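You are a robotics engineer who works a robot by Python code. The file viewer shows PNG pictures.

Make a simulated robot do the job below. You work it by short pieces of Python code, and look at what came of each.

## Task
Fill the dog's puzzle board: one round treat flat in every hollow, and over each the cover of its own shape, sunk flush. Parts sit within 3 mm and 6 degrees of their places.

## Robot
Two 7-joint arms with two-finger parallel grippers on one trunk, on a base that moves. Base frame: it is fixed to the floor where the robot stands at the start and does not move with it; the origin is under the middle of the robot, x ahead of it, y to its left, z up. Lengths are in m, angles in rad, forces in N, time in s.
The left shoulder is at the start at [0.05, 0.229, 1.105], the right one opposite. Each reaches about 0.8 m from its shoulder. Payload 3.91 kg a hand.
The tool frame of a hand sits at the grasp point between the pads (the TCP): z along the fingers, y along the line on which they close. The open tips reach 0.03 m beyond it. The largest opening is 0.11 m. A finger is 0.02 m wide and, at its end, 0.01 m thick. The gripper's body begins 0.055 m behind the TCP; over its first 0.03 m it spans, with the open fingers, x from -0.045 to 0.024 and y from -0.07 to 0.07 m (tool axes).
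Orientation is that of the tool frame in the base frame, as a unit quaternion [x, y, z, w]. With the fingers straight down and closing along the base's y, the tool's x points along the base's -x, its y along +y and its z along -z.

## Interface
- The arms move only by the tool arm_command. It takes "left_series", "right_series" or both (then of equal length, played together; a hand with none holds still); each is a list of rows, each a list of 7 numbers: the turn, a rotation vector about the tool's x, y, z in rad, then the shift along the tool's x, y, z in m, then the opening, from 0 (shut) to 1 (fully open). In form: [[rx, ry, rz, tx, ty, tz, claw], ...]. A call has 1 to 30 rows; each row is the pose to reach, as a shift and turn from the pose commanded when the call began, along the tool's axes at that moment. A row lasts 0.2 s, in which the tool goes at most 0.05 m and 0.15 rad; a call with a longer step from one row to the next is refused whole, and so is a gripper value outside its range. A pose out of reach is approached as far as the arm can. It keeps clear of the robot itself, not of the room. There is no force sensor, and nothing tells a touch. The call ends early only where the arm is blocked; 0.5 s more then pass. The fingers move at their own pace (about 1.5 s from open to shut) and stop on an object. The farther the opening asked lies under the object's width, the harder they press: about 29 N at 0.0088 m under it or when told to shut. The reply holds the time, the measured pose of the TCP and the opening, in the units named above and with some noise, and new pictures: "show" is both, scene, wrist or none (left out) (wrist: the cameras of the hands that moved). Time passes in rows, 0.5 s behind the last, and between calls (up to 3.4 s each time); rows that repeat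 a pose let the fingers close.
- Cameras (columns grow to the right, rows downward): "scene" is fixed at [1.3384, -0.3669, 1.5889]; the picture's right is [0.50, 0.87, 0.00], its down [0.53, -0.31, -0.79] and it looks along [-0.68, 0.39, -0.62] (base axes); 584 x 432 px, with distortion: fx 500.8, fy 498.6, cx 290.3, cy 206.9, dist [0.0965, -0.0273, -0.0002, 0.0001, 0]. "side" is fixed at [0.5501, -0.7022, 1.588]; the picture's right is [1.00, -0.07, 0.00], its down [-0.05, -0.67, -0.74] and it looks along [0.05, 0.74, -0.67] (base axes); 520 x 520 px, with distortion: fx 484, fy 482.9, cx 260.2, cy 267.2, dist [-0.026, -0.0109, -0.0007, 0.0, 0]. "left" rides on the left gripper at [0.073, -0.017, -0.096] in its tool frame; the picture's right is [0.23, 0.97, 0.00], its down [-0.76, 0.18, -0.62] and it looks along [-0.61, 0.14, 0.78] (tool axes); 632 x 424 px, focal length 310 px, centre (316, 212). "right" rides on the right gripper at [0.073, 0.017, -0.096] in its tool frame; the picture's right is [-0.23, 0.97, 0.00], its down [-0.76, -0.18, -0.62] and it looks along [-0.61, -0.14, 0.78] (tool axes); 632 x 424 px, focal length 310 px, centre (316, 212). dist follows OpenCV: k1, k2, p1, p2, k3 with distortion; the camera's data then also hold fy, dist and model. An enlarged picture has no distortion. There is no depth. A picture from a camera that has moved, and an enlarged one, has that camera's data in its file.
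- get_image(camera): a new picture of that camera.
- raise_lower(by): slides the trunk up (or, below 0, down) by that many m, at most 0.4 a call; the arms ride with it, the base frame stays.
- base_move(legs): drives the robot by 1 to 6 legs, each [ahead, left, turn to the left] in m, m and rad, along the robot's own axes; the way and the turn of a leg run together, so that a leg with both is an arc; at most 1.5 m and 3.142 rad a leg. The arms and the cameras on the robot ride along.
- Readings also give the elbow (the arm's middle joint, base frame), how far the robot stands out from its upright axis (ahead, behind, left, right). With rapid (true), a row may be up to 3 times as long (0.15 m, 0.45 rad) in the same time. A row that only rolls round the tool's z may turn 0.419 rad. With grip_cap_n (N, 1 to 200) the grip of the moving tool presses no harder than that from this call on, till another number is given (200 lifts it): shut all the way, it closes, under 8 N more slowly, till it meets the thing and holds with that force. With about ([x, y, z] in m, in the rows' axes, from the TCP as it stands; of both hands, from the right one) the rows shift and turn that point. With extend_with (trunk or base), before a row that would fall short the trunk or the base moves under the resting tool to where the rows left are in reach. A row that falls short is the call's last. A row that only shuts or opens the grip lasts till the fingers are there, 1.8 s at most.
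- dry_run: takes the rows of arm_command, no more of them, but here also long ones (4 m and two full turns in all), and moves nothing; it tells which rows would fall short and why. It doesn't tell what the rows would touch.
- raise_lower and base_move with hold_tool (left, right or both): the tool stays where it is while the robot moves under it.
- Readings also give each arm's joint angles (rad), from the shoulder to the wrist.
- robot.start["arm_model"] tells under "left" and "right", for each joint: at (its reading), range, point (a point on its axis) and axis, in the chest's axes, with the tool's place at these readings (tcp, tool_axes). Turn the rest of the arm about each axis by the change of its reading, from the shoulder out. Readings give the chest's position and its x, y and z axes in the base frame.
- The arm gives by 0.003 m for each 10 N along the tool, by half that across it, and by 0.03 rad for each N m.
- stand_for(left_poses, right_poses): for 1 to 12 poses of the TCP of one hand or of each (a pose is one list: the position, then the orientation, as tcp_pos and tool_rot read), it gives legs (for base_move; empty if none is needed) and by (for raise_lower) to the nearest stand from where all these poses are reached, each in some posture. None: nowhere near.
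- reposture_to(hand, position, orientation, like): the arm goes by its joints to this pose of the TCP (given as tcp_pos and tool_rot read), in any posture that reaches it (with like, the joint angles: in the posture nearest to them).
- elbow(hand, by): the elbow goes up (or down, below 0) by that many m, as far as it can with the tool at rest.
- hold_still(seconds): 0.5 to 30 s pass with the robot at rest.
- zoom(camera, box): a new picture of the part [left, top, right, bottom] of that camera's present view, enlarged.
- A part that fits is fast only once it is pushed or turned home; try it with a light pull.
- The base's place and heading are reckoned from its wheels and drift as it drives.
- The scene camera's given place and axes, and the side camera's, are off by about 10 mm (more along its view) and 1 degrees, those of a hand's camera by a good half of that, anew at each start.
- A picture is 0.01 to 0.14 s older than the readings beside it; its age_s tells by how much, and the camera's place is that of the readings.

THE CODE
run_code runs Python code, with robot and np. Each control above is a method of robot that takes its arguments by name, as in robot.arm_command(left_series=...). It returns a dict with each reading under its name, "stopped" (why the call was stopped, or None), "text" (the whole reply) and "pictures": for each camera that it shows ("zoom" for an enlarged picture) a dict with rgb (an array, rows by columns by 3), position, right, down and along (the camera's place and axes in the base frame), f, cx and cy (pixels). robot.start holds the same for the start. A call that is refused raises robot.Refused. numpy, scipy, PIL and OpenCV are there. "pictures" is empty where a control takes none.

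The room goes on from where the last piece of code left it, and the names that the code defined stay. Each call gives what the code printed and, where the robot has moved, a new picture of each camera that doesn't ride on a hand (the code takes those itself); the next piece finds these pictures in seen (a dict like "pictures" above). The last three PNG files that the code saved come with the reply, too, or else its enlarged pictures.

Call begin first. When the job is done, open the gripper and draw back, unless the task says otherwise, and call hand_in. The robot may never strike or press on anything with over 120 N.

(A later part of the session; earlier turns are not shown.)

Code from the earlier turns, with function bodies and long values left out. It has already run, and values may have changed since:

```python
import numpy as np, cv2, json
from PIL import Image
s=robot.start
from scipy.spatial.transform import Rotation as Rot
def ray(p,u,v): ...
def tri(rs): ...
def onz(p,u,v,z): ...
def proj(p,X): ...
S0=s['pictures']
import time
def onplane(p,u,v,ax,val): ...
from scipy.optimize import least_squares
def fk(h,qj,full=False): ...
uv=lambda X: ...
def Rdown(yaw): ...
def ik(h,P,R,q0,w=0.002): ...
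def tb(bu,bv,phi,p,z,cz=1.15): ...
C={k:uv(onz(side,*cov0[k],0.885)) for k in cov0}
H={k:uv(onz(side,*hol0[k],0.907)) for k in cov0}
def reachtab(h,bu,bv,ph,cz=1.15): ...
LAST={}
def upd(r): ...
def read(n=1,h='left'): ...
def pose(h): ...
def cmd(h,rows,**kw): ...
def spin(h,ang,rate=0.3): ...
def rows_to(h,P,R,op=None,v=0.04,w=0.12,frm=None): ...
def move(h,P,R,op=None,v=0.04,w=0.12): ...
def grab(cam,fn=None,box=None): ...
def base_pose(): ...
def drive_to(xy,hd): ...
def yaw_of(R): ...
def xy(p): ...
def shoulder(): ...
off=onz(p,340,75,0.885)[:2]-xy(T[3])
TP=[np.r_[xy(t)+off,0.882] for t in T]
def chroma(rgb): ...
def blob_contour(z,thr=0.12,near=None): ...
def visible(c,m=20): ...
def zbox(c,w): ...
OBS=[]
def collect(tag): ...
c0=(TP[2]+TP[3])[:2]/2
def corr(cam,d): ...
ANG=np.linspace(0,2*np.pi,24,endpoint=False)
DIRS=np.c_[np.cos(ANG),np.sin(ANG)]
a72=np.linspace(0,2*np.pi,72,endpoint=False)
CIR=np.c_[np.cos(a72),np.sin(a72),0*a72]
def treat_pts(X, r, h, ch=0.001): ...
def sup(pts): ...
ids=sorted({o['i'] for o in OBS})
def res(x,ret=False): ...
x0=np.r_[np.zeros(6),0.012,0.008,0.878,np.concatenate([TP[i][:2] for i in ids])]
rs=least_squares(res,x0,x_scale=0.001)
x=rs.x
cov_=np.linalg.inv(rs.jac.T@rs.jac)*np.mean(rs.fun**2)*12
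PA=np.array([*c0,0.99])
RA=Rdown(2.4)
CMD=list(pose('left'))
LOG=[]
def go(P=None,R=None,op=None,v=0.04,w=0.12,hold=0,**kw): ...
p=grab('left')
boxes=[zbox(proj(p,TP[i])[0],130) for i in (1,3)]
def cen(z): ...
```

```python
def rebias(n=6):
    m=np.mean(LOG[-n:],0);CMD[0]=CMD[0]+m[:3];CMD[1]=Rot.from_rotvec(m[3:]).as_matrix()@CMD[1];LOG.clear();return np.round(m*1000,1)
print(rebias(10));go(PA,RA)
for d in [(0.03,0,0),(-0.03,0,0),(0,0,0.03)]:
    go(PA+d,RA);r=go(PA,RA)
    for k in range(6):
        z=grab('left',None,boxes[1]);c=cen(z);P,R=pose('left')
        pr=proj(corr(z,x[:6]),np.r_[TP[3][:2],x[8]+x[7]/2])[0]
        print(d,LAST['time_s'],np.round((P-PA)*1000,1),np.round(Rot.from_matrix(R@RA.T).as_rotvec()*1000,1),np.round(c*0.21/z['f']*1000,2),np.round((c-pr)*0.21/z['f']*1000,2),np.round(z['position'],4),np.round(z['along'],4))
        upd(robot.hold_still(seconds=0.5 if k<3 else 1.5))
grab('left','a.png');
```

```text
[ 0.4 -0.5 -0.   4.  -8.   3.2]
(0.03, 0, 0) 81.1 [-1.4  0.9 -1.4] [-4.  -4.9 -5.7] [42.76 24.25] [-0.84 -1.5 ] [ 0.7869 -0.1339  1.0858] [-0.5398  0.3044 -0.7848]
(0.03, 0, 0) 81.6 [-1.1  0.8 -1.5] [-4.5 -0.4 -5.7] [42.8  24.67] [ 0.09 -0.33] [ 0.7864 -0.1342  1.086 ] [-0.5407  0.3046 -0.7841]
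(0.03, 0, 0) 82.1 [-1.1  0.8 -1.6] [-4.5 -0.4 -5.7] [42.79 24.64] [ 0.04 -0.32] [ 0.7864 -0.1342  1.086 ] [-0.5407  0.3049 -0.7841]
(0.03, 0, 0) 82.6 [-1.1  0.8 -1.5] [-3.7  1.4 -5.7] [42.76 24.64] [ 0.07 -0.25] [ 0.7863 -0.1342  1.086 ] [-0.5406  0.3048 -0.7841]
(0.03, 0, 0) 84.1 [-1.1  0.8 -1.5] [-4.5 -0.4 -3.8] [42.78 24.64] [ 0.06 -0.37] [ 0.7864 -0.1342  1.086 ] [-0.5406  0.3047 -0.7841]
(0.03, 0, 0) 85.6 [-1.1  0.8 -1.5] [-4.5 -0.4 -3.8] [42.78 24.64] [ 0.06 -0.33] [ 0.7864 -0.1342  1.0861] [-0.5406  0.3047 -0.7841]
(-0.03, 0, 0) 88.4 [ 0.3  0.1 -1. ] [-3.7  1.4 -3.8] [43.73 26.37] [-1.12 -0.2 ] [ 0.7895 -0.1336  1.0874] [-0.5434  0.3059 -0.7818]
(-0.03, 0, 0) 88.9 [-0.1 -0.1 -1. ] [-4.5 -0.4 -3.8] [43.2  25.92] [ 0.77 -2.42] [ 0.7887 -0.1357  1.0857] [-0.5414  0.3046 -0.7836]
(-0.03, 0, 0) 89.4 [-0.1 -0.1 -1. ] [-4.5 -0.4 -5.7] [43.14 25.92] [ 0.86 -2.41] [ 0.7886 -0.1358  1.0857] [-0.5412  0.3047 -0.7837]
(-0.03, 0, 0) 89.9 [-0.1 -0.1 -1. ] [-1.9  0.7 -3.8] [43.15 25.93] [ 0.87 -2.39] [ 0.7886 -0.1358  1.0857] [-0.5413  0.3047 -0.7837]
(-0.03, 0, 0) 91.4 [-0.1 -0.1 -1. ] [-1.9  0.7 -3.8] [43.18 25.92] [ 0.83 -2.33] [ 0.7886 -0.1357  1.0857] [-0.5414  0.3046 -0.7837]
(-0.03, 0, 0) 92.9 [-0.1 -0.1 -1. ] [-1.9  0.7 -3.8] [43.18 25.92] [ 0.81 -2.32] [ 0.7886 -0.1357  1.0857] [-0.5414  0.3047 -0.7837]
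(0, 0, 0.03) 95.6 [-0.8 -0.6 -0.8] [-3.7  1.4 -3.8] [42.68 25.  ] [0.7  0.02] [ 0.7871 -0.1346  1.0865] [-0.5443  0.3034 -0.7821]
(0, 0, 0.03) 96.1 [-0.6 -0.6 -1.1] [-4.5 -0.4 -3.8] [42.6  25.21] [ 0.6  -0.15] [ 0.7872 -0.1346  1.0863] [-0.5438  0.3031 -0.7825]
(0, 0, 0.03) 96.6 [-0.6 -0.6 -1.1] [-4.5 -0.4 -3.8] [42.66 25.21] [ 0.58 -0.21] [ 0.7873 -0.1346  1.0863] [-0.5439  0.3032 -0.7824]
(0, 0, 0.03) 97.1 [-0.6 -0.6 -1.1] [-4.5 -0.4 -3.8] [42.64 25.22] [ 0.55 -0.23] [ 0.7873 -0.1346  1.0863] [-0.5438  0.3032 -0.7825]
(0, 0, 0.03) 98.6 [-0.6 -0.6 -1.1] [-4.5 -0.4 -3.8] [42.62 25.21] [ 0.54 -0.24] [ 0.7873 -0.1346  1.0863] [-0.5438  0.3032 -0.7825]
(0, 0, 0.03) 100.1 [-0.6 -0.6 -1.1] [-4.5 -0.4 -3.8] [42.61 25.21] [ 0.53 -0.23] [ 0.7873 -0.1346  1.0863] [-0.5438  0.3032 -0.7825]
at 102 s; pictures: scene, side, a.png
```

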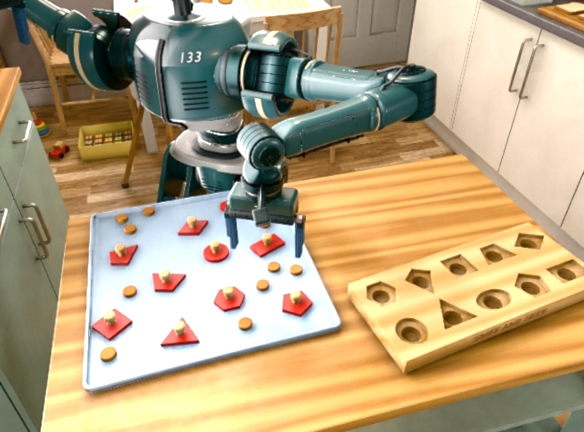

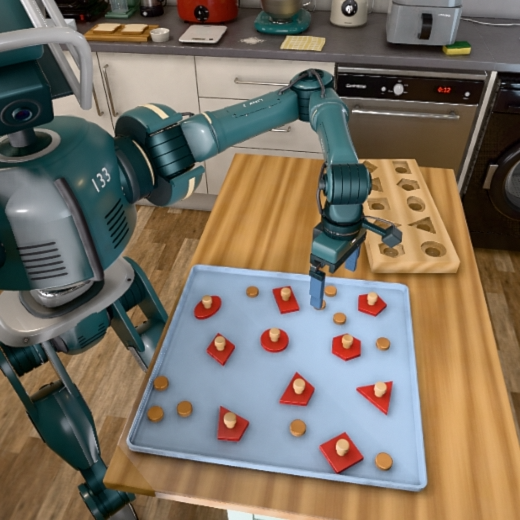

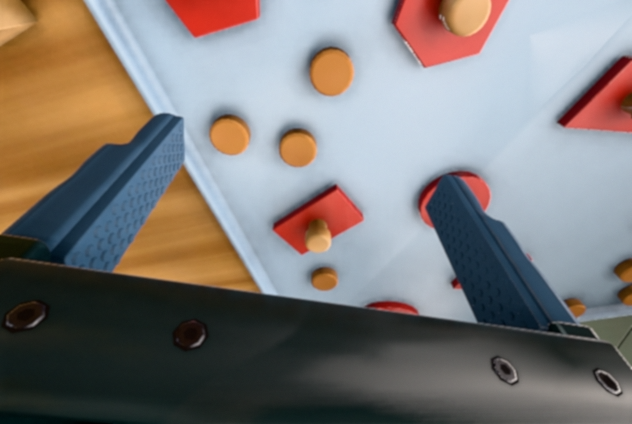

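```python
tg=40
for yw,tx,ty,z_ in [(2.4,0.45,0,1.0),(2.4,-0.45,0,1.0),(2.4,0,0.45,1.0),(2.4,0,-0.35,1.03),(1.4,0.4,0,1.0),(1.4,-0.4,0,1.0),(1.4,0,0.5,1.0),(1.4,0,-0.35,1.03),(3.4,0,-0.35,1.03),(3.4,0.4,0,1.0),(3.4,-0.4,0,1.0),(3.4,0,0.5,1.0),(2.6,0,0,1.12),(2.0,0,0,1.12),(2.4,0,0,1.0)]:
    R=Rdown(yw)@Rot.from_rotvec([tx,ty,0]).as_matrix()
    tgt=np.r_[c0,0.885];P=tgt-R[:,2]*(z_-0.885)/-R[2,2]
    r=go(P,R,hold=3);print(tg,collect(tg),np.round(LOG[-1]*1000,1) if LOG else None);tg+=1
grab('left','a.png');
```

```text
40 4 [-0.8 -0.2  0.5 -0.2 -1.5 -4.1]
41 4 [-0.8 -0.5 -1.1 -4.7 -0.3 -1.1]
!! ['left hand out of reach, approached as far as the arm can: row 6 (row 6: joint 4 at its end (1 is at the shoulder); short by 0.006 m and 0.052 rad)'] None
42 3 None
43 3 [ 0.9 -0.1 -1.1 -1.6  4.9 -6.5]
44 3 [-0.7  0.6  1.3  4.   5.1 -3.4]
45 4 [-0.5 -0.8 -0.3 -4.   7.7 -1.6]
46 3 [-0.1  0.7  0.  -4.9  2.3 -5.1]
47 3 [-0.3  0.2  0.3 -1.8  1.9 -1.4]
48 4 [-1.2  0.  -1.4 -2.6  6.5 -3.5]
49 4 [-0.9  1.   0.  -0.2  1.3 -2.3]
50 4 [-0.8  0.4 -0.3 -0.2  2.2 -5.1]
51 4 [ 0.5 -0.2 -0.7  2.   1.  -7.3]
52 3 [ 0.5 -0.5 -0.6 -5.8  1.6 -5.1]
53 3 [  0.4  -0.7  -0.9  -5.    3.2 -10.6]
54 4 [-0.2 -0.  -2.1 -1.6  7.  -5.7]
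at 134 s; pictures: scene, side, a.png
```

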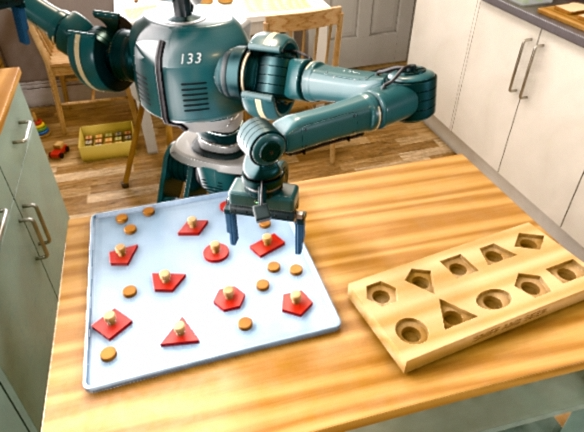

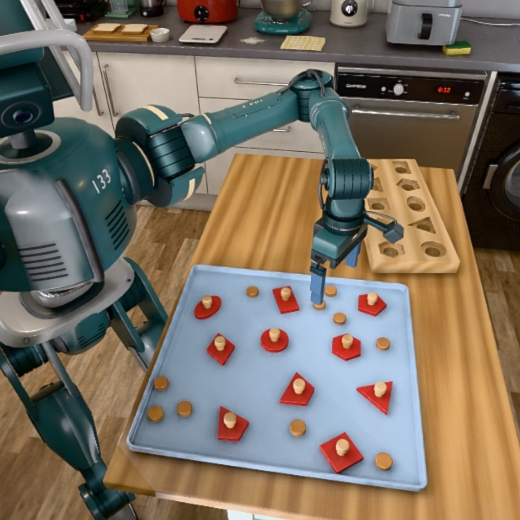

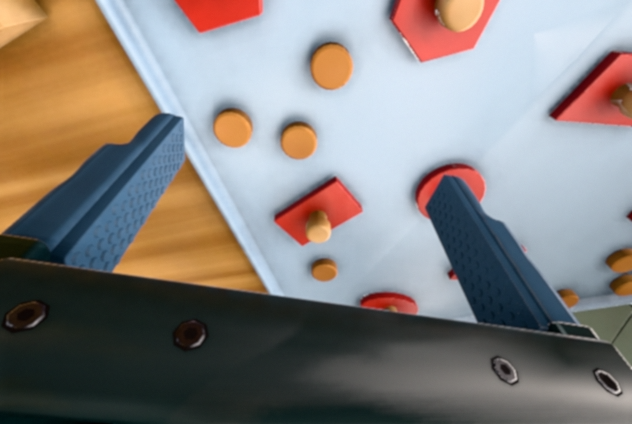

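```python
from scipy.sparse import lil_matrix
ids=sorted({o['i'] for o in OBS});tags=sorted({o['tag'] for o in OBS})
for o in OBS: o['s']=sup(o['k']+0.5)+0.4
NG=9+2*len(ids)
def res2(x):
    out=[]
    for o in OBS:
        j=ids.index(o['i']);t=tags.index(o['tag'])
        cam=corr(o['cam'],x[:6]+x[NG+6*t:NG+6*t+6]);X=np.r_[x[9+2*j:11+2*j],x[8]]
        out.append((sup(proj(cam,treat_pts(X,x[6],x[7])))-o['s'])*((X-cam['position'])@cam['along'])/cam['f']/0.00025)
    return np.concatenate(out+[x[NG:]/np.tile([.0017]*3+[.0006]*3,len(tags)),x[:6]/np.r_[[.015]*3,[.006]*3]])
x0=np.r_[np.zeros(6),0.0125,0.009,0.878,np.concatenate([TP[i][:2] for i in ids]),np.zeros(6*len(tags))]
Sp=lil_matrix((len(res2(x0)),len(x0)),dtype=int)
for n,o in enumerate(OBS):
    t=tags.index(o['tag']);Sp[24*n:24*n+24,:NG]=1;Sp[24*n:24*n+24,NG+6*t:NG+6*t+6]=1
b=24*len(OBS)
for k in range(6*len(tags)): Sp[b+k,NG+k]=1
for k in range(6): Sp[b+6*len(tags)+k,k]=1
from scipy.optimize._numdiff import approx_derivative,group_columns
grp=group_columns(Sp)
jac=lambda x:approx_derivative(res2,x,abs_step=1e-6,method='2-point',sparsity=(Sp,grp)).toarray()
rs=least_squares(res2,x0,jac=jac,x_scale=0.001,max_nfev=15)
x=rs.x;print(np.round(x[:9],5),np.sqrt(np.mean(rs.fun[:b]**2))*0.25)
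print(np.round(np.sqrt(np.diag(np.linalg.inv(rs.jac.T@rs.jac)))[:9],5))
print(np.round(x[NG:].reshape(-1,6).std(0)*1000,2))
HE=x[:6].copy();TR,THt,ZT=x[6:9]
for j,i in enumerate(ids): TP[i]=np.r_[x[9+2*j:11+2*j],ZT+THt/2]
print({i:np.round(TP[i],4) for i in ids})
```

```text
[-2.8500e-03  1.3430e-02 -3.4600e-03 -2.1300e-03 -3.8000e-04  9.4800e-03
  1.2390e-02  9.0500e-03  8.8728e-01] 0.07112706937339111
[7.70e-04 1.39e-03 1.58e-03 2.60e-04 4.20e-04 7.00e-04 3.00e-05 5.00e-05
 4.80e-04]
[0.85 0.9  0.71 0.47 0.49 0.64]
{0: array([ 0.5773, -0.0275,  0.8918]), 1: array([ 0.7341, -0.0421,  0.8918]), 2: array([ 0.7049, -0.0755,  0.8918]), 3: array([ 0.7365, -0.1166,  0.8918]), 4: array([ 0.8017, -0.185 ,  0.8918]), 8: array([ 0.6236, -0.3339,  0.8918])}
at 134 s; pictures: none, as the robot has not moved
```

```python
print(rebias(10))
# nominal camera in tool frame
pl=S0['left'];Rc0=np.c_[pl['right'],pl['down'],pl['along']]
aL=np.array([-0.073,0.017,0.096]);
R0=Rot.from_quat(s['left_tool_rot']).as_matrix();print(R0.T@Rc0,R0.T@(pl['position']-s['left_tcp_pos']))
g=[];
for i in range(12):
    go(PA+np.random.uniform(-0.01,0.01,3),Rdown(2.4+np.random.uniform(-.1,.1)),hold=3);p=grab('left');P,R=pose('left');Rc=np.c_[p['right'],p['down'],p['along']]
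    g.append((R.T@Rc,R.T@(p['position']-P)))
RCT=Rot.from_matrix([a for a,b in g]).mean().as_matrix();PCT=np.mean([b for a,b in g],0);print(np.round(RCT,4),PCT,np.std([b for a,b in g],0))
def toolcam(z):
    o=dict(z);o['position']=PCT;o['right'],o['down'],o['along']=RCT.T;return corr(o,HE)
def draw(z,polys,fn=None,col=(0,255,0),closed=True,img=None,cam=None):
    im=z['rgb'].copy() if img is None else img
    for P in polys:
        q=proj(cam if cam is not None else z,P)-0.5
        cv2.polylines(im,[np.round(q*16).astype(np.int32)],closed,col,1,cv2.LINE_AA,4)
    if fn: Image.fromarray(im).save(fn)
    return im
for op,fn in((0.6,'a.png'),(0.25,'b.png'),(0.0,'c.png')):
    r=go(PA,RA,op=op,hold=6);w=r['left_width'];print(w)
    z=grab('left',None,zbox((340,165),260 if op>0.5 else 140));tc=toolcam(z)
    draw(z,[np.array([[-.01,sg*w/2,0.03],[.01,sg*w/2,0.03],[.01,sg*w/2,0.0],[-.01,sg*w/2,0.0]]) for sg in(1,-1)],fn,cam=tc)
```

```text
[-0.2  0.  -0.6 -2.4  3.5 -4.8]
[[ 0.22884734 -0.76114203 -0.60691795]
 [ 0.97344151  0.18036908  0.14085004]
 [ 0.00234734 -0.62304203  0.78218205]] [ 0.07226645 -0.01674813 -0.09823355]
[[ 2.278e-01 -7.612e-01 -6.071e-01]
 [ 9.737e-01  1.784e-01  1.417e-01]
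 [ 5.000e-04 -6.235e-01  7.819e-01]] [ 0.07353281 -0.01689189 -0.0963891 ] [0.00096084 0.00060139 0.00076283]
0.0664
0.0274
0.0
at 151 s; pictures: scene, side, a.png, b.png, c.png
```

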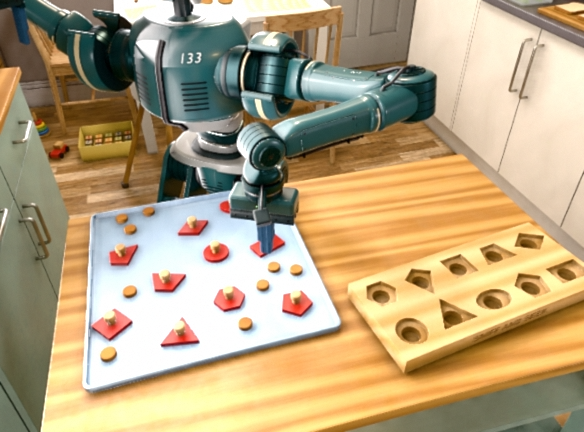

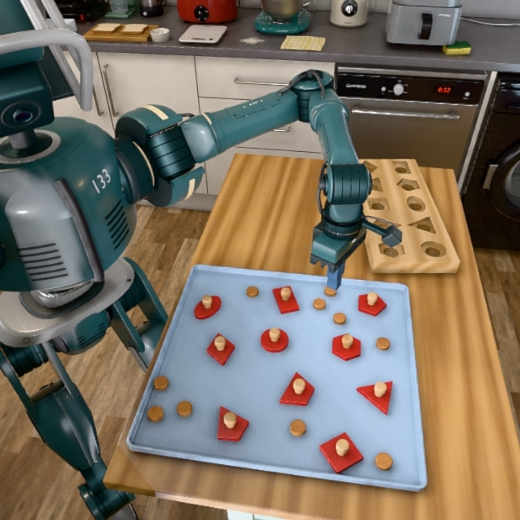

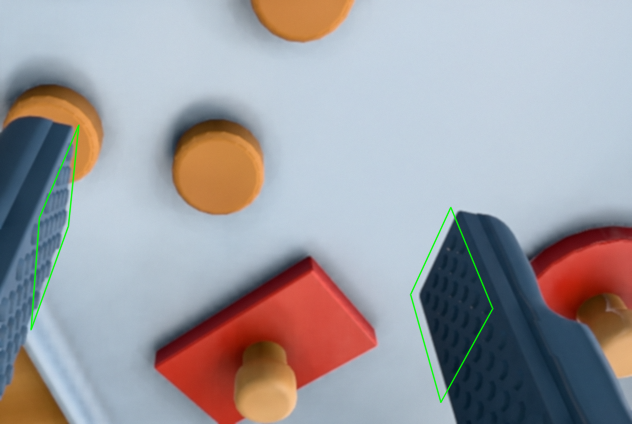

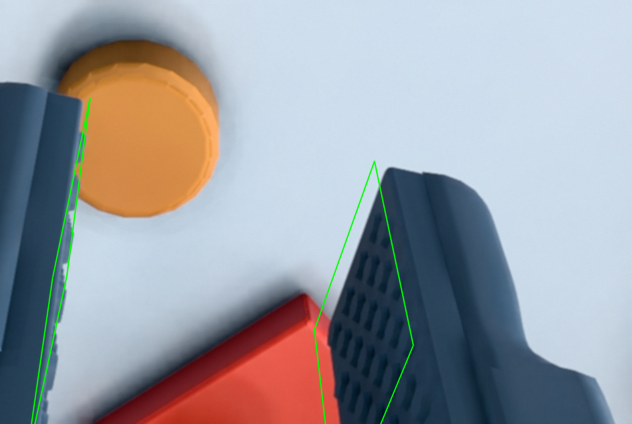

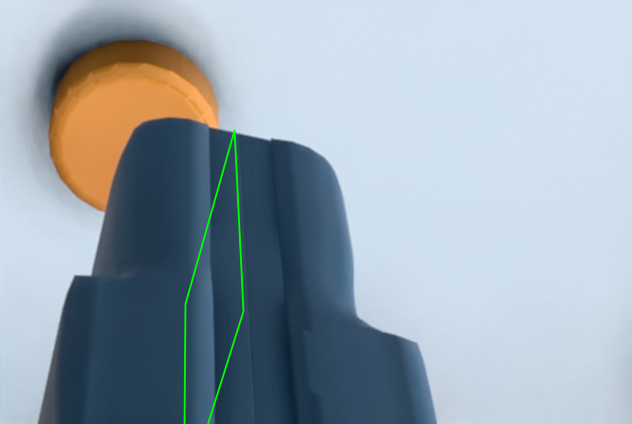

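```python
PCT=np.array([0.0732,-0.017,-0.0961])
HP={k:xy(H[k])+off for k in H};CP={k:xy(C[k])+off for k in C}
def natyaw(P):
    d=np.array(P[:2])-shoulder()[:2];return np.pi+np.arctan2(d[1],d[0])
def dist_sh(P): return np.linalg.norm(np.array(P[:2])-shoulder()[:2])
print({k:(round(dist_sh(HP[k]),3),round(natyaw(HP[k]),2)) for k in HP})
m=(HP['hex']+HP['tri'])/2
go([*c0,1.05],op=1.0)
r=go([*m,1.02],Rdown(natyaw(m)),hold=3);print(r['left_joint angles'])
p=grab('left','a.png');pc=corr(p,HE)
z=grab('left','b.png',zbox(proj(pc,[*HP['hex'],0.915])[0],190))
z=grab('left','c.png',zbox(proj(pc,[*HP['tri'],0.915])[0],190))
```

```text
{'ellipse': (np.float64(0.567), np.float64(3.35)), 'rect': (np.float64(0.48), np.float64(3.4)), 'pent': (np.float64(0.595), np.float64(3.49)), 'rhomb': (np.float64(0.562), np.float64(3.7)), 'circle': (np.float64(0.545), np.float64(3.05)), 'hex': (np.float64(0.452), np.float64(3.05)), 'kite': (np.float64(0.46), np.float64(3.23)), 'tri': (np.float64(0.55), np.float64(3.2)), 'trap': (np.float64(0.514), np.float64(3.56)), 'square': (np.float64(0.64), np.float64(3.61))}
[2.056, 1.511, -1.873, 1.325, -1.587, 1.756, 0.684]
at 155 s; pictures: scene, side, a.png, b.png, c.png
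```

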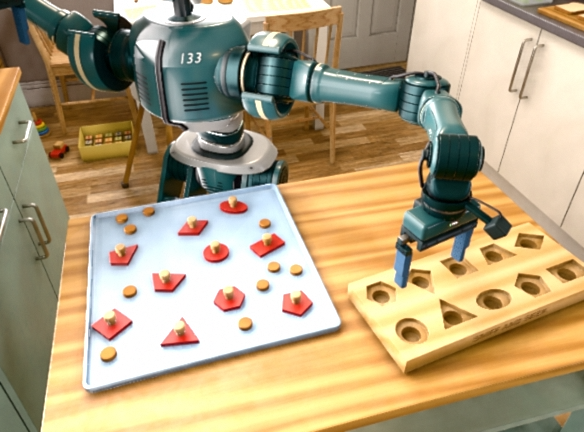

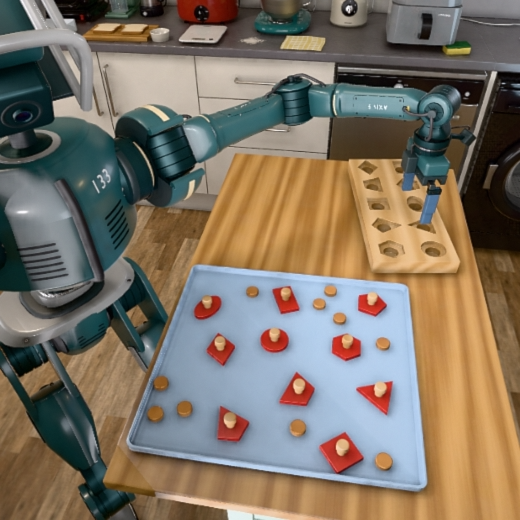

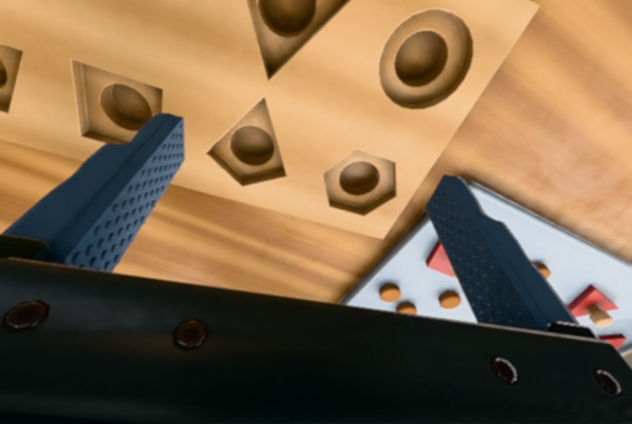

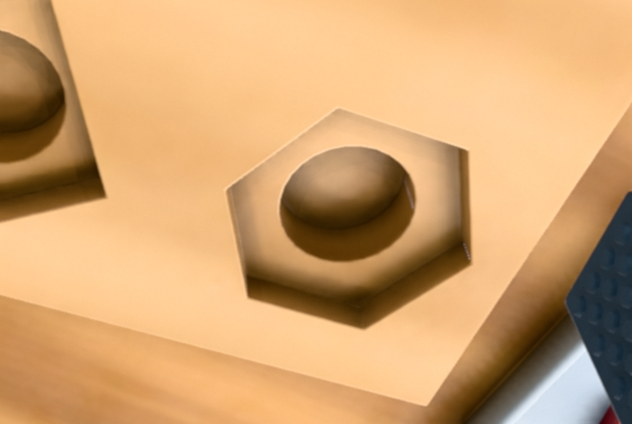

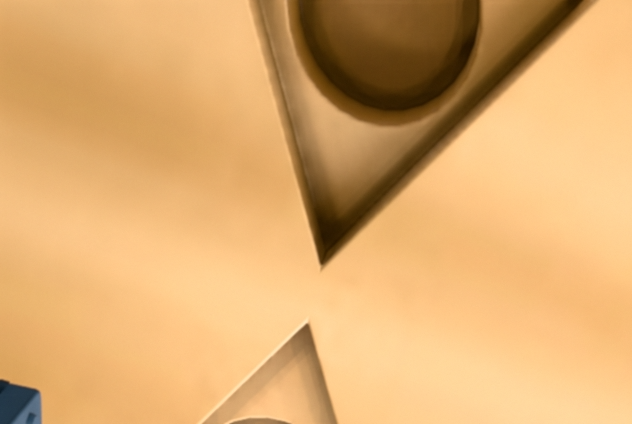

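```python
ZB=0.915
d=onz(pc,358,180,ZB)[:2]-HP['hex'];print(d)
for k in HP: HP[k]=HP[k]+d
BV=[]
def ring(c,r,z,n=24):
    a=np.linspace(0,2*np.pi,n,endpoint=False);return np.c_[c[0]+r*np.cos(a),c[1]+r*np.sin(a),np.full(n,z)]
def fitbox(q,m=1.12,minw=106):
    lo,hi=q.min(0),q.max(0);w=max(minw,(hi[0]-lo[0])*m,(hi[1]-lo[1])*m*632/424);return zbox((lo+hi)/2,min(w,632))
def survey(tag,store,cent,zz,r=0.036,maxd=0.28):
    p=grab('left');pc=corr(p,HE);got=[]
    for k in cent:
        X=np.r_[cent[k][:2],zz]
        if np.linalg.norm(X-pc['position'])>maxd or (X-pc['position'])@pc['along']<0.08: continue
        q=proj(pc,ring(X,r*0.85,zz))
        if not all(visible(c,1) for c in q): continue
        z=grab('left',None,fitbox(proj(pc,ring(X,r,zz))))
        store.append(dict(tag=tag,k=k,cam=z));got.append(k)
    return got
tg=0
def mid(a,b,t=0.5): return HP[a]*(1-t)+HP[b]*t
for P,dy,z_ in [(mid('circle','hex',.1),0,1.03),(mid('circle','hex',.3),-1.3,1.04),(mid('hex','tri'),1.4,1.04),(mid('tri','kite',.1),0,1.03),(mid('kite','tri'),-1.3,1.04),(mid('rect','ellipse'),1.4,1.04),(mid('ellipse','rect',.15),0,1.03),(mid('rect','ellipse'),-1.4,1.04),(mid('trap','pent',.5),0,1.04),(mid('trap','pent',.5),1.0,1.04),(mid('trap','rhomb',.9),0.7,1.05),(mid('trap','pent',.4),-1.0,1.05),(mid('trap','rhomb',.9),-0.8,1.05),(mid('trap','square',.4),0.3,1.05)]:
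    r=go([*P,z_],Rdown(natyaw(P)+dy),hold=3);print(tg,survey(tg,BV,HP,ZB),r['left_joint angles']);tg+=1
grab('left','a.png');
```

```text
[ 0.00200224 -0.00580208]
0 ['circle', 'hex'] [1.977, 1.286, -1.868, 1.07, -1.515, 1.709, 0.555]
1 ['circle', 'hex', 'kite', 'tri'] [1.953, 1.353, -1.782, 1.197, -1.555, 1.749, -0.681]
2 ['circle', 'hex'] [1.847, 1.484, -1.606, 1.304, -1.618, 1.81, 2.077]
3 ['circle', 'hex', 'kite', 'tri'] [1.773, 1.428, -1.55, 1.031, -1.66, 1.78, 0.527]
4 ['rect', 'kite'] [1.737, 1.548, -1.466, 1.272, -1.651, 1.833, -0.646]
5 ['ellipse', 'rect', 'tri'] [1.595, 1.655, -1.302, 1.168, -1.695, 1.84, 1.995]
6 ['ellipse', 'rect', 'kite', 'tri'] [1.52, 1.534, -1.227, 0.951, -1.745, 1.813, 0.476]
7 ['rect', 'trap'] [1.445, 1.66, -1.175, 1.168, -1.67, 1.822, -0.801]
8 ['ellipse', 'rect', 'rhomb', 'trap'] [1.374, 1.707, -1.1, 0.956, -1.712, 1.808, 0.485]
9 ['ellipse', 'rect', 'pent', 'trap'] [1.358, 1.703, -1.07, 0.955, -1.723, 1.82, 1.489]
10 ['rhomb', 'trap', 'square'] [1.326, 1.864, -1.089, 0.92, -1.665, 1.81, 1.176]
11 ['rect', 'trap'] [1.232, 1.744, -0.962, 1.0, -1.676, 1.831, -0.485]
12 ['rhomb', 'trap'] [1.321, 1.868, -1.093, 0.927, -1.662, 1.805, -0.321]
13 ['pent', 'trap'] [1.251, 1.717, -0.941, 0.846, -1.747, 1.838, 0.731]
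at 197 s; pictures: scene, side, a.png
```

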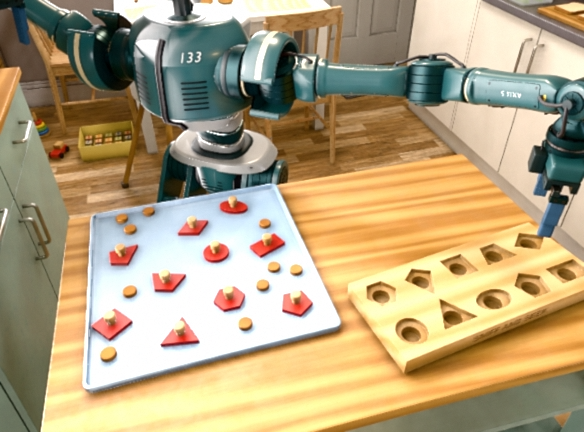

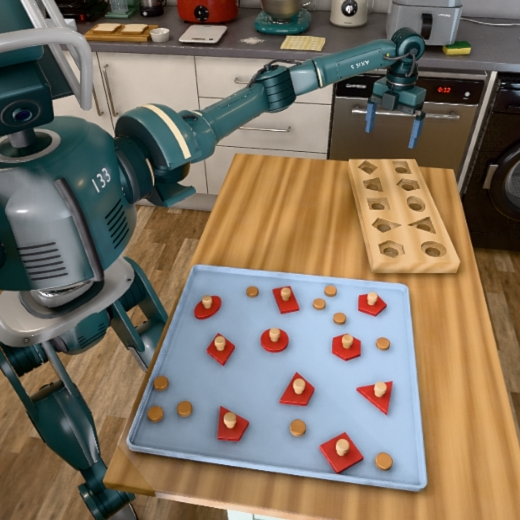

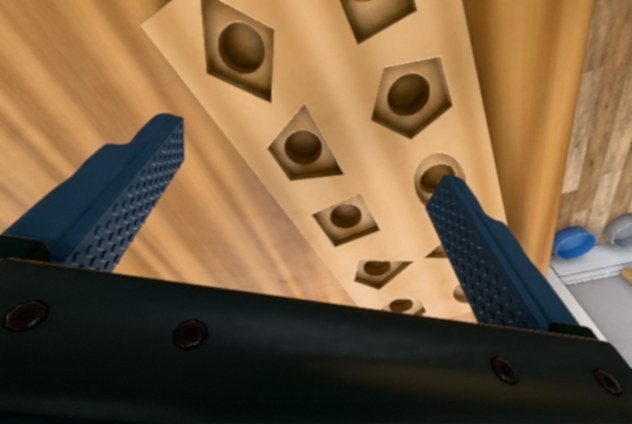

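```python
def rect(z,cam,c,zz,half=0.045,n=300):
    g=(np.arange(n)+0.5)/n*2*half-half
    X,Y=np.meshgrid(c[0]+g,c[1]-g)
    q=proj(cam,np.c_[X.ravel(),Y.ravel(),np.full(n*n,zz)])-0.5
    return cv2.remap(z['rgb'],q[:,0].reshape(n,n).astype(np.float32),q[:,1].reshape(n,n).astype(np.float32),cv2.INTER_LINEAR)
def montage(ims,nc):
    ims=list(ims)
    while len(ims)%nc: ims.append(np.zeros_like(ims[0]))
    return np.vstack([np.hstack(ims[i:i+nc]) for i in range(0,len(ims),nc)])
def label(im,t):
    im=np.ascontiguousarray(im);cv2.putText(im,t,(4,14),cv2.FONT_HERSHEY_SIMPLEX,0.45,(0,0,255),1,cv2.LINE_AA);return im
KS=['hex','kite','rect','trap','rhomb','circle','tri','ellipse','pent','square']
best={}
for k in KS:
    vs=[b for b in BV if b['k']==k]
    best[k]=min(vs,key=lambda b:np.linalg.norm(b['cam']['position'][:2]-HP[k]))
Image.fromarray(montage([label(rect(best[k]['cam'],corr(best[k]['cam'],HE),HP[k],ZB),k) for k in KS],5)).save('a.png')
Image.fromarray(montage([label(rect(b['cam'],corr(b['cam'],HE),HP[b['k']],ZB,n=200),b['k']+str(b['tag'])) for k in KS for b in BV if b['k']==k],8)).save('b.png')
```

```text
at 197 s; pictures: a.png, b.png
```

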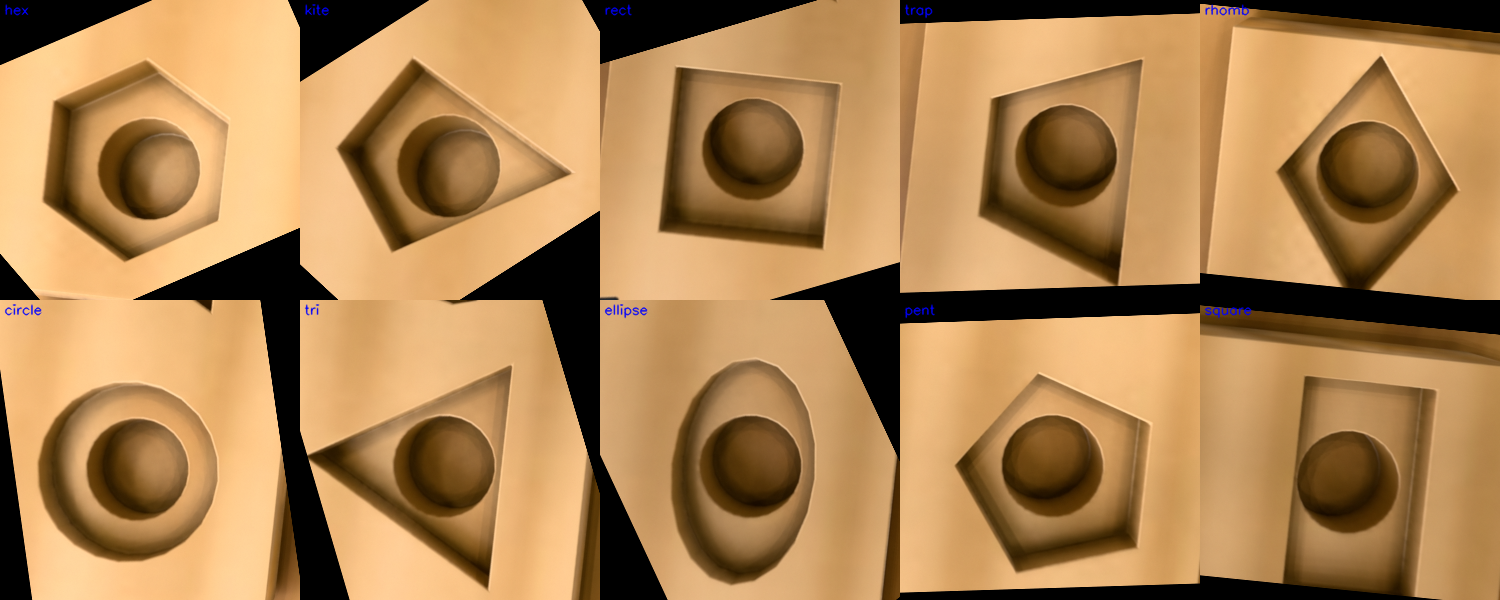

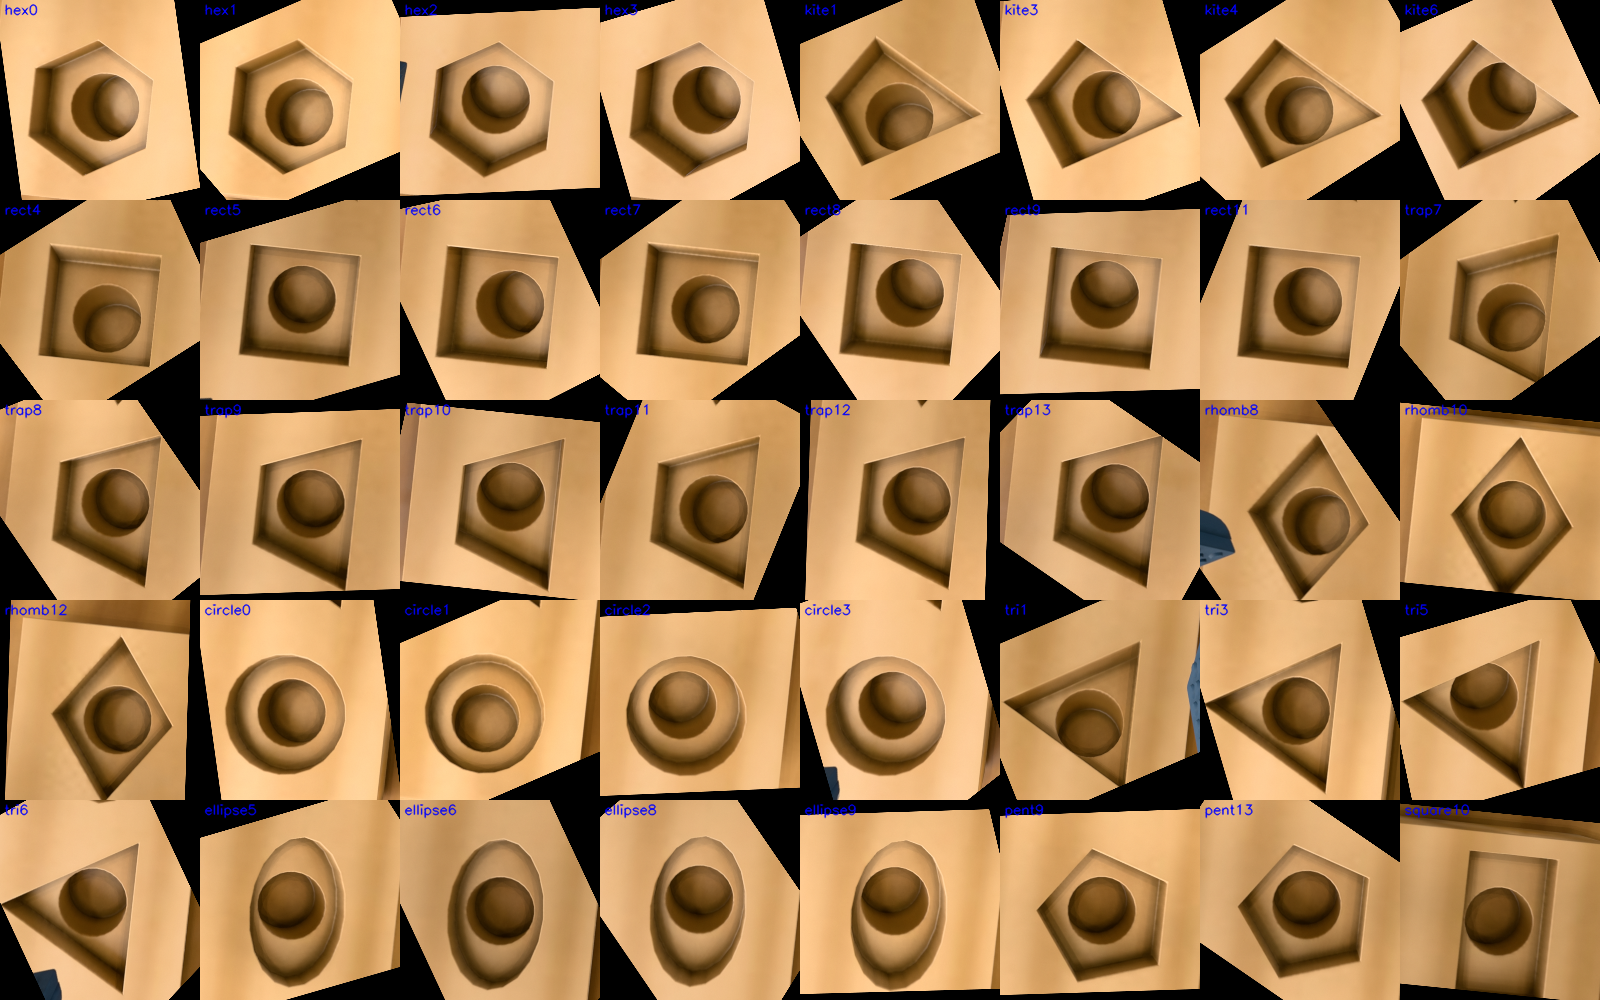

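```python
from scipy.ndimage import map_coordinates, gaussian_filter1d
px={'hex':[(148,59),(229,121),(218,220),(126,261),(43,201),(54,101)],'kite':[(413,58),(572,173),(392,252),(336,148)],'rect':[(677,66),(841,84),(823,249),(659,231)],'trap':[(991,98),(1143,58),(1118,286),(979,215)],'rhomb':[(1381,55),(1459,189),(1355,305),(1277,171)],'circle':[(129,471)],'tri':[(306,457),(512,365),(489,590)],'ellipse':[(743,471)],'pent':[(1038,373),(1152,423),(1138,548),(1017,573),(955,465)],'square':[(1305,376),(1437,390),(1414,601),(1282,587)]}
HS={}
for n,k in enumerate(KS):
    a=np.array(px[k],float)-[300*(n%5)+150,300*(n//5)+150];w=HP[k]+a*[1,-1]*0.0003
    if k=='circle': HS[k]=np.r_[w[0],0.027,0.027,0]
    elif k=='ellipse': HS[k]=np.r_[w[0],0.0212,0.034,-0.108]
    else:
        if np.cross(np.r_[w[1]-w[0],0],np.r_[w[2]-w[1],0])[2]<0: w=w[::-1]
        HS[k]=w.ravel()
HS['rect'],HS['square']=HS['square'],HS['rect'];HP['rect'],HP['square']=HP['square'],HP['rect']
for b in BV: b['k']={'rect':'square','square':'rect'}.get(b['k'],b['k'])
def verts(k,p):
    if k in('circle','ellipse'):
        a=np.linspace(0,2*np.pi,48,endpoint=False);b_=p[2] if k=='circle' else p[3];th=0 if k=='circle' else p[4]
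        c,s_=np.cos(th),np.sin(th);return p[:2]+np.c_[p[2]*np.cos(a),b_*np.sin(a)]@np.array([[c,s_],[-s_,c]])
    return np.reshape(p,(-1,2))
def samples(Vv,m=12):
    n=len(Vv);ts=np.array([0.5]) if n>10 else np.linspace(0.1,0.9,m)
    A=Vv;B=np.roll(Vv,-1,0);D=B-A;N=np.c_[D[:,1],-D[:,0]];N/=np.linalg.norm(N,axis=1)[:,None]
    Pp=(A[:,None]+D[:,None]*ts[None,:,None]).reshape(-1,2);return Pp,np.repeat(N,len(ts),0)
def z3(P,z): return np.c_[P,np.full(len(P),z)]
def lum(z):
    if 'lum' not in z: z['lum']=np.log(cv2.GaussianBlur(z['rgb'].astype(np.float32)@np.array([.4,.45,.15],np.float32),(0,0),0.7)+10)
    return z['lum']
def woodmask(z):
    if 'wm' not in z:
        a=z['rgb'].astype(np.float32);sm=a.sum(-1)+30
        m=((a[...,0]-a[...,2])/sm>0.05)&((a[...,0]-a[...,1])/sm<0.27)
        z['wm']=cv2.erode(m.astype(np.uint8),np.ones((5,5),np.uint8))
    return z['wm']
def find_edges(z,cam,Pp,N,zz,rng,img=None,mask=None,mins=0.06,sign=1):
    # returns pixel places of the edge (bright outside, dark inside) and a mask of good ones
    ss=np.arange(-rng-0.0004,rng+0.00041,0.00005);T_=np.c_[-N[:,1],N[:,0]]
    img=lum(z) if img is None else img;mask=woodmask(z) if mask is None else mask
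    prof=0;ok=True
    for dt in(-0.0008,-0.0004,0,0.0004,0.0008):
        W=(Pp+T_*dt)[:,None]+N[:,None]*ss[None,:,None];q=proj(cam,z3(W.reshape(-1,2),zz))-0.5
        prof=prof+map_coordinates(img,[q[:,1],q[:,0]],order=1,mode='nearest').reshape(len(Pp),-1)/5
        ok=ok&map_coordinates(mask,[q[:,1],q[:,0]],order=0,cval=0).reshape(len(Pp),-1).all(1)
    g=sign*gaussian_filter1d(prof,2.5,axis=1,order=1)[:,8:-8];j=g.argmax(1);st=g.max(1)*12
    ok=ok&(st>mins)&(j>0)&(j<g.shape[1]-1)
    return proj(cam,z3(Pp+N*ss[8:-8][j][:,None],zz)),ok
def back(cam,q,zz):
    d=np.outer((q[:,0]-cam['cx'])/cam['f'],cam['right'])+np.outer((q[:,1]-cam['cy'])/cam['f'],cam['down'])+cam['along']
    return (cam['position']+d*((zz-cam['position'][2])/d[:,2])[:,None])[:,:2]
def coarse(z,cam,Pp,N,zz,rng=0.005,img=None,sign=1):
    img=lum(z) if img is None else img
    g=np.arange(-rng,rng+1e-9,0.0004);best=(-9,None)
    for dx in g:
        sh=np.c_[np.full(len(g),dx),g];W=(Pp[None]+sh[:,None]).reshape(-1,2);Nn=np.tile(N,(len(g),1))
        a=proj(cam,z3(W+Nn*0.0005,zz))-.5;b=proj(cam,z3(W-Nn*0.0005,zz))-.5
        sc=np.clip(sign*(map_coordinates(img,[a[:,1],a[:,0]],order=1,mode='nearest')-map_coordinates(img,[b[:,1],b[:,0]],order=1,mode='nearest')),-0.1,0.2).reshape(len(g),-1).mean(1)
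        if sc.max()>best[0]: best=(sc.max(),sh[sc.argmax()])
    return best
for b in BV:
    cam=corr(b['cam'],HE);Pp,N=samples(verts(b['k'],HS[b['k']]))
    sc,sh=coarse(b['cam'],cam,Pp,N,ZB);b['q'],b['ok']=find_edges(b['cam'],cam,Pp+sh,N,ZB,0.001)
    print(b['k'],b['tag'],round(sc,2),np.round(sh*1000,1),b['ok'].sum(),len(Pp),end=' | ')
def bundle(BV,HS,ZB,fixz=False):
    ks=[k for k in HS if any(b['k']==k for b in BV)];tags=sorted({b['tag'] for b in BV});o=np.cumsum([1]+[len(HS[k]) for k in ks]);NG=o[-1]
    x0=np.r_[ZB,np.concatenate([HS[k] for k in ks]),np.zeros(6*len(tags))]
    def f(x):
        out=[]
        for b in BV:
            j=ks.index(b['k']);t=tags.index(b['tag']);cam=corr(b['cam'],HE+x[NG+6*t:NG+6*t+6])
            Pp,N=samples(verts(b['k'],x[o[j]:o[j+1]]));e=((back(cam,b['q'],x[0])-Pp)*N).sum(1)[b['ok']]/0.00015
            out.append(np.sign(e)*np.sqrt(2*(np.sqrt(1+e*e)-1)))
        return np.concatenate(out+[x[NG:]/np.tile([.0017]*3+[.0007]*3,len(tags)),(x[:NG]-x0[:NG])/np.r_[1e-5 if fixz else 0.01,np.full(NG-1,0.05)]])
    r=least_squares(f,x0,x_scale=0.001,max_nfev=25,diff_step=None);x=r.x
    for j,k in enumerate(ks): HS[k]=x[o[j]:o[j+1]]
    for b in BV: t=tags.index(b['tag']);b['d']=x[NG+6*t:NG+6*t+6]
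    n=sum(b['ok'].sum() for b in BV)
    print('z',x[0],'rms mm',np.sqrt(np.mean(r.fun[:n]**2))*.15,'pose',np.round(x[NG:].reshape(-1,6).std(0)*1000,2),'sd z',np.sqrt(np.linalg.inv(r.jac.T@r.jac)[0,0]))
    return x[0]
t_=time.time();ZB=bundle(BV,HS,ZB)
for b in BV:
    cam=corr(b['cam'],HE+b['d']);Pp,N=samples(verts(b['k'],HS[b['k']]));b['q'],b['ok']=find_edges(b['cam'],cam,Pp,N,ZB,0.0006)
ZB=bundle(BV,HS,ZB);print(time.time()-t_)
for k in HS:
    Vv=verts(k,HS[k]);print(k,np.round(Vv.mean(0),4),np.round(np.linalg.norm(Vv-np.roll(Vv,-1,0),axis=1)*1000,2) if len(Vv)<10 else HS[k][2:])
ims=[]
for k in KS:
    b=min([b for b in BV if b['k']==k],key=lambda b:np.linalg.norm(b['cam']['position'][:2]-HP[k]))
    ims.append(draw(b['cam'],[z3(verts(k,HS[k]),ZB)],cam=corr(b['cam'],HE+b['d'])))
Image.fromarray(montage(ims,3)).save('a.png')
```

```text
circle 0 0.2 [-0.6 -0.6] 48 48 | hex 0 0.18 [ 0.2 -0.6] 72 72 | circle 1 0.19 [-0.6 -0.2] 47 48 | hex 1 0.18 [-0.2 -0.6] 72 72 | kite 1 0.2 [0.2 0.2] 48 48 | tri 1 0.2 [-1.  1.] 36 36 | circle 2 0.2 [-0.2 -1. ] 48 48 | hex 2 0.19 [ 0.2 -1. ] 72 72 | circle 3 0.2 [-0.2 -1. ] 48 48 | hex 3 0.17 [ 0.2 -1. ] 72 72 | kite 3 0.2 [ 0.6 -0.6] 47 48 | tri 3 0.2 [-0.2 -0.2] 36 36 | square 4 0.2 [ 0.2 -0.6] 48 48 | kite 4 0.2 [-0.2 -0.6] 48 48 | ellipse 5 0.2 [0.6 0.6] 48 48 | square 5 0.2 [-0.2 -0.6] 48 48 | tri 5 0.2 [-1.   1.4] 36 36 | ellipse 6 0.2 [ 0.2 -0.2] 48 48 | square 6 0.2 [-1.  -0.6] 48 48 | kite 6 0.2 [-1.  -0.6] 47 48 | tri 6 0.2 [-1.4  0.2] 35 36 | square 7 0.2 [-0.6  0.2] 47 48 | trap 7 0.2 [-1.4  1.8] 47 48 | ellipse 8 0.2 [1. 1.] 48 48 | square 8 0.2 [0.2 0.2] 48 48 | rhomb 8 0.2 [-1.8  0.6] 48 48 | trap 8 0.2 [-0.2  1.4] 48 48 | ellipse 9 0.2 [ 1.4 -0.6] 44 48 | square 9 0.2 [ 0.2 -1.4] 48 48 | pent 9 0.2 [-0.6 -0.2] 60 60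 | trap 9 0.2 [-0.2 -0.6] 47 48 | rhomb 10 0.2 [-0.6 -0.2] 44 48 | trap 10 0.2 [ 1.  -0.2] 48 48 | rect 10 0.15 [-0.2 -0.2] 36 48 | square 11 0.2 [-0.2 -0.6] 48 48 | trap 11 0.2 [-1.   0.6] 48 48 | rhomb 12 0.2 [-0.2 -0.2] 48 48 | trap 12 0.2 [1.4 0.2] 48 48 | pent 13 0.2 [0.2 1.4] 60 60 | trap 13 0.2 [0.2 1. ] 48 48 | z 0.91555133018291 rms mm 0.09640289727528889 pose [0.91 0.92 0.63 0.41 0.58 0.58] sd z 0.00036953559859592645
z 0.9155759670032082 rms mm 0.07028998856334963 pose [0.91 0.96 0.53 0.37 0.57 0.61] sd z 0.0003690227076848572
49.94248366355896
hex [0.8832 0.0461] [30.42 30.22 30.65 30.55 30.46 30.57]
kite [0.8897 0.1298] [34.97 58.93 58.73 35.26]
rect [1.0085 0.3709] [39.49 64.   39.6  64.01]
trap [0.9091 0.2963] [46.66 68.56 46.8  35.14]
rhomb [0.919  0.3796] [46.42 46.6  46.73 46.69]
circle [0.9725 0.0365] [ 2.67180710e-02  2.70000000e-02 -1.19743444e-20]
tri [0.9815 0.12  ] [67.87 67.89 67.73]
ellipse [0.9904 0.2033] [ 0.02114128  0.03362136 -0.11111554]
pent [0.9995 0.2866] [36.76 36.93 37.   36.97 37.15]
square [0.9011 0.2129] [49.66 49.82 49.73 49.61]
at 197 s; pictures: a.png
```

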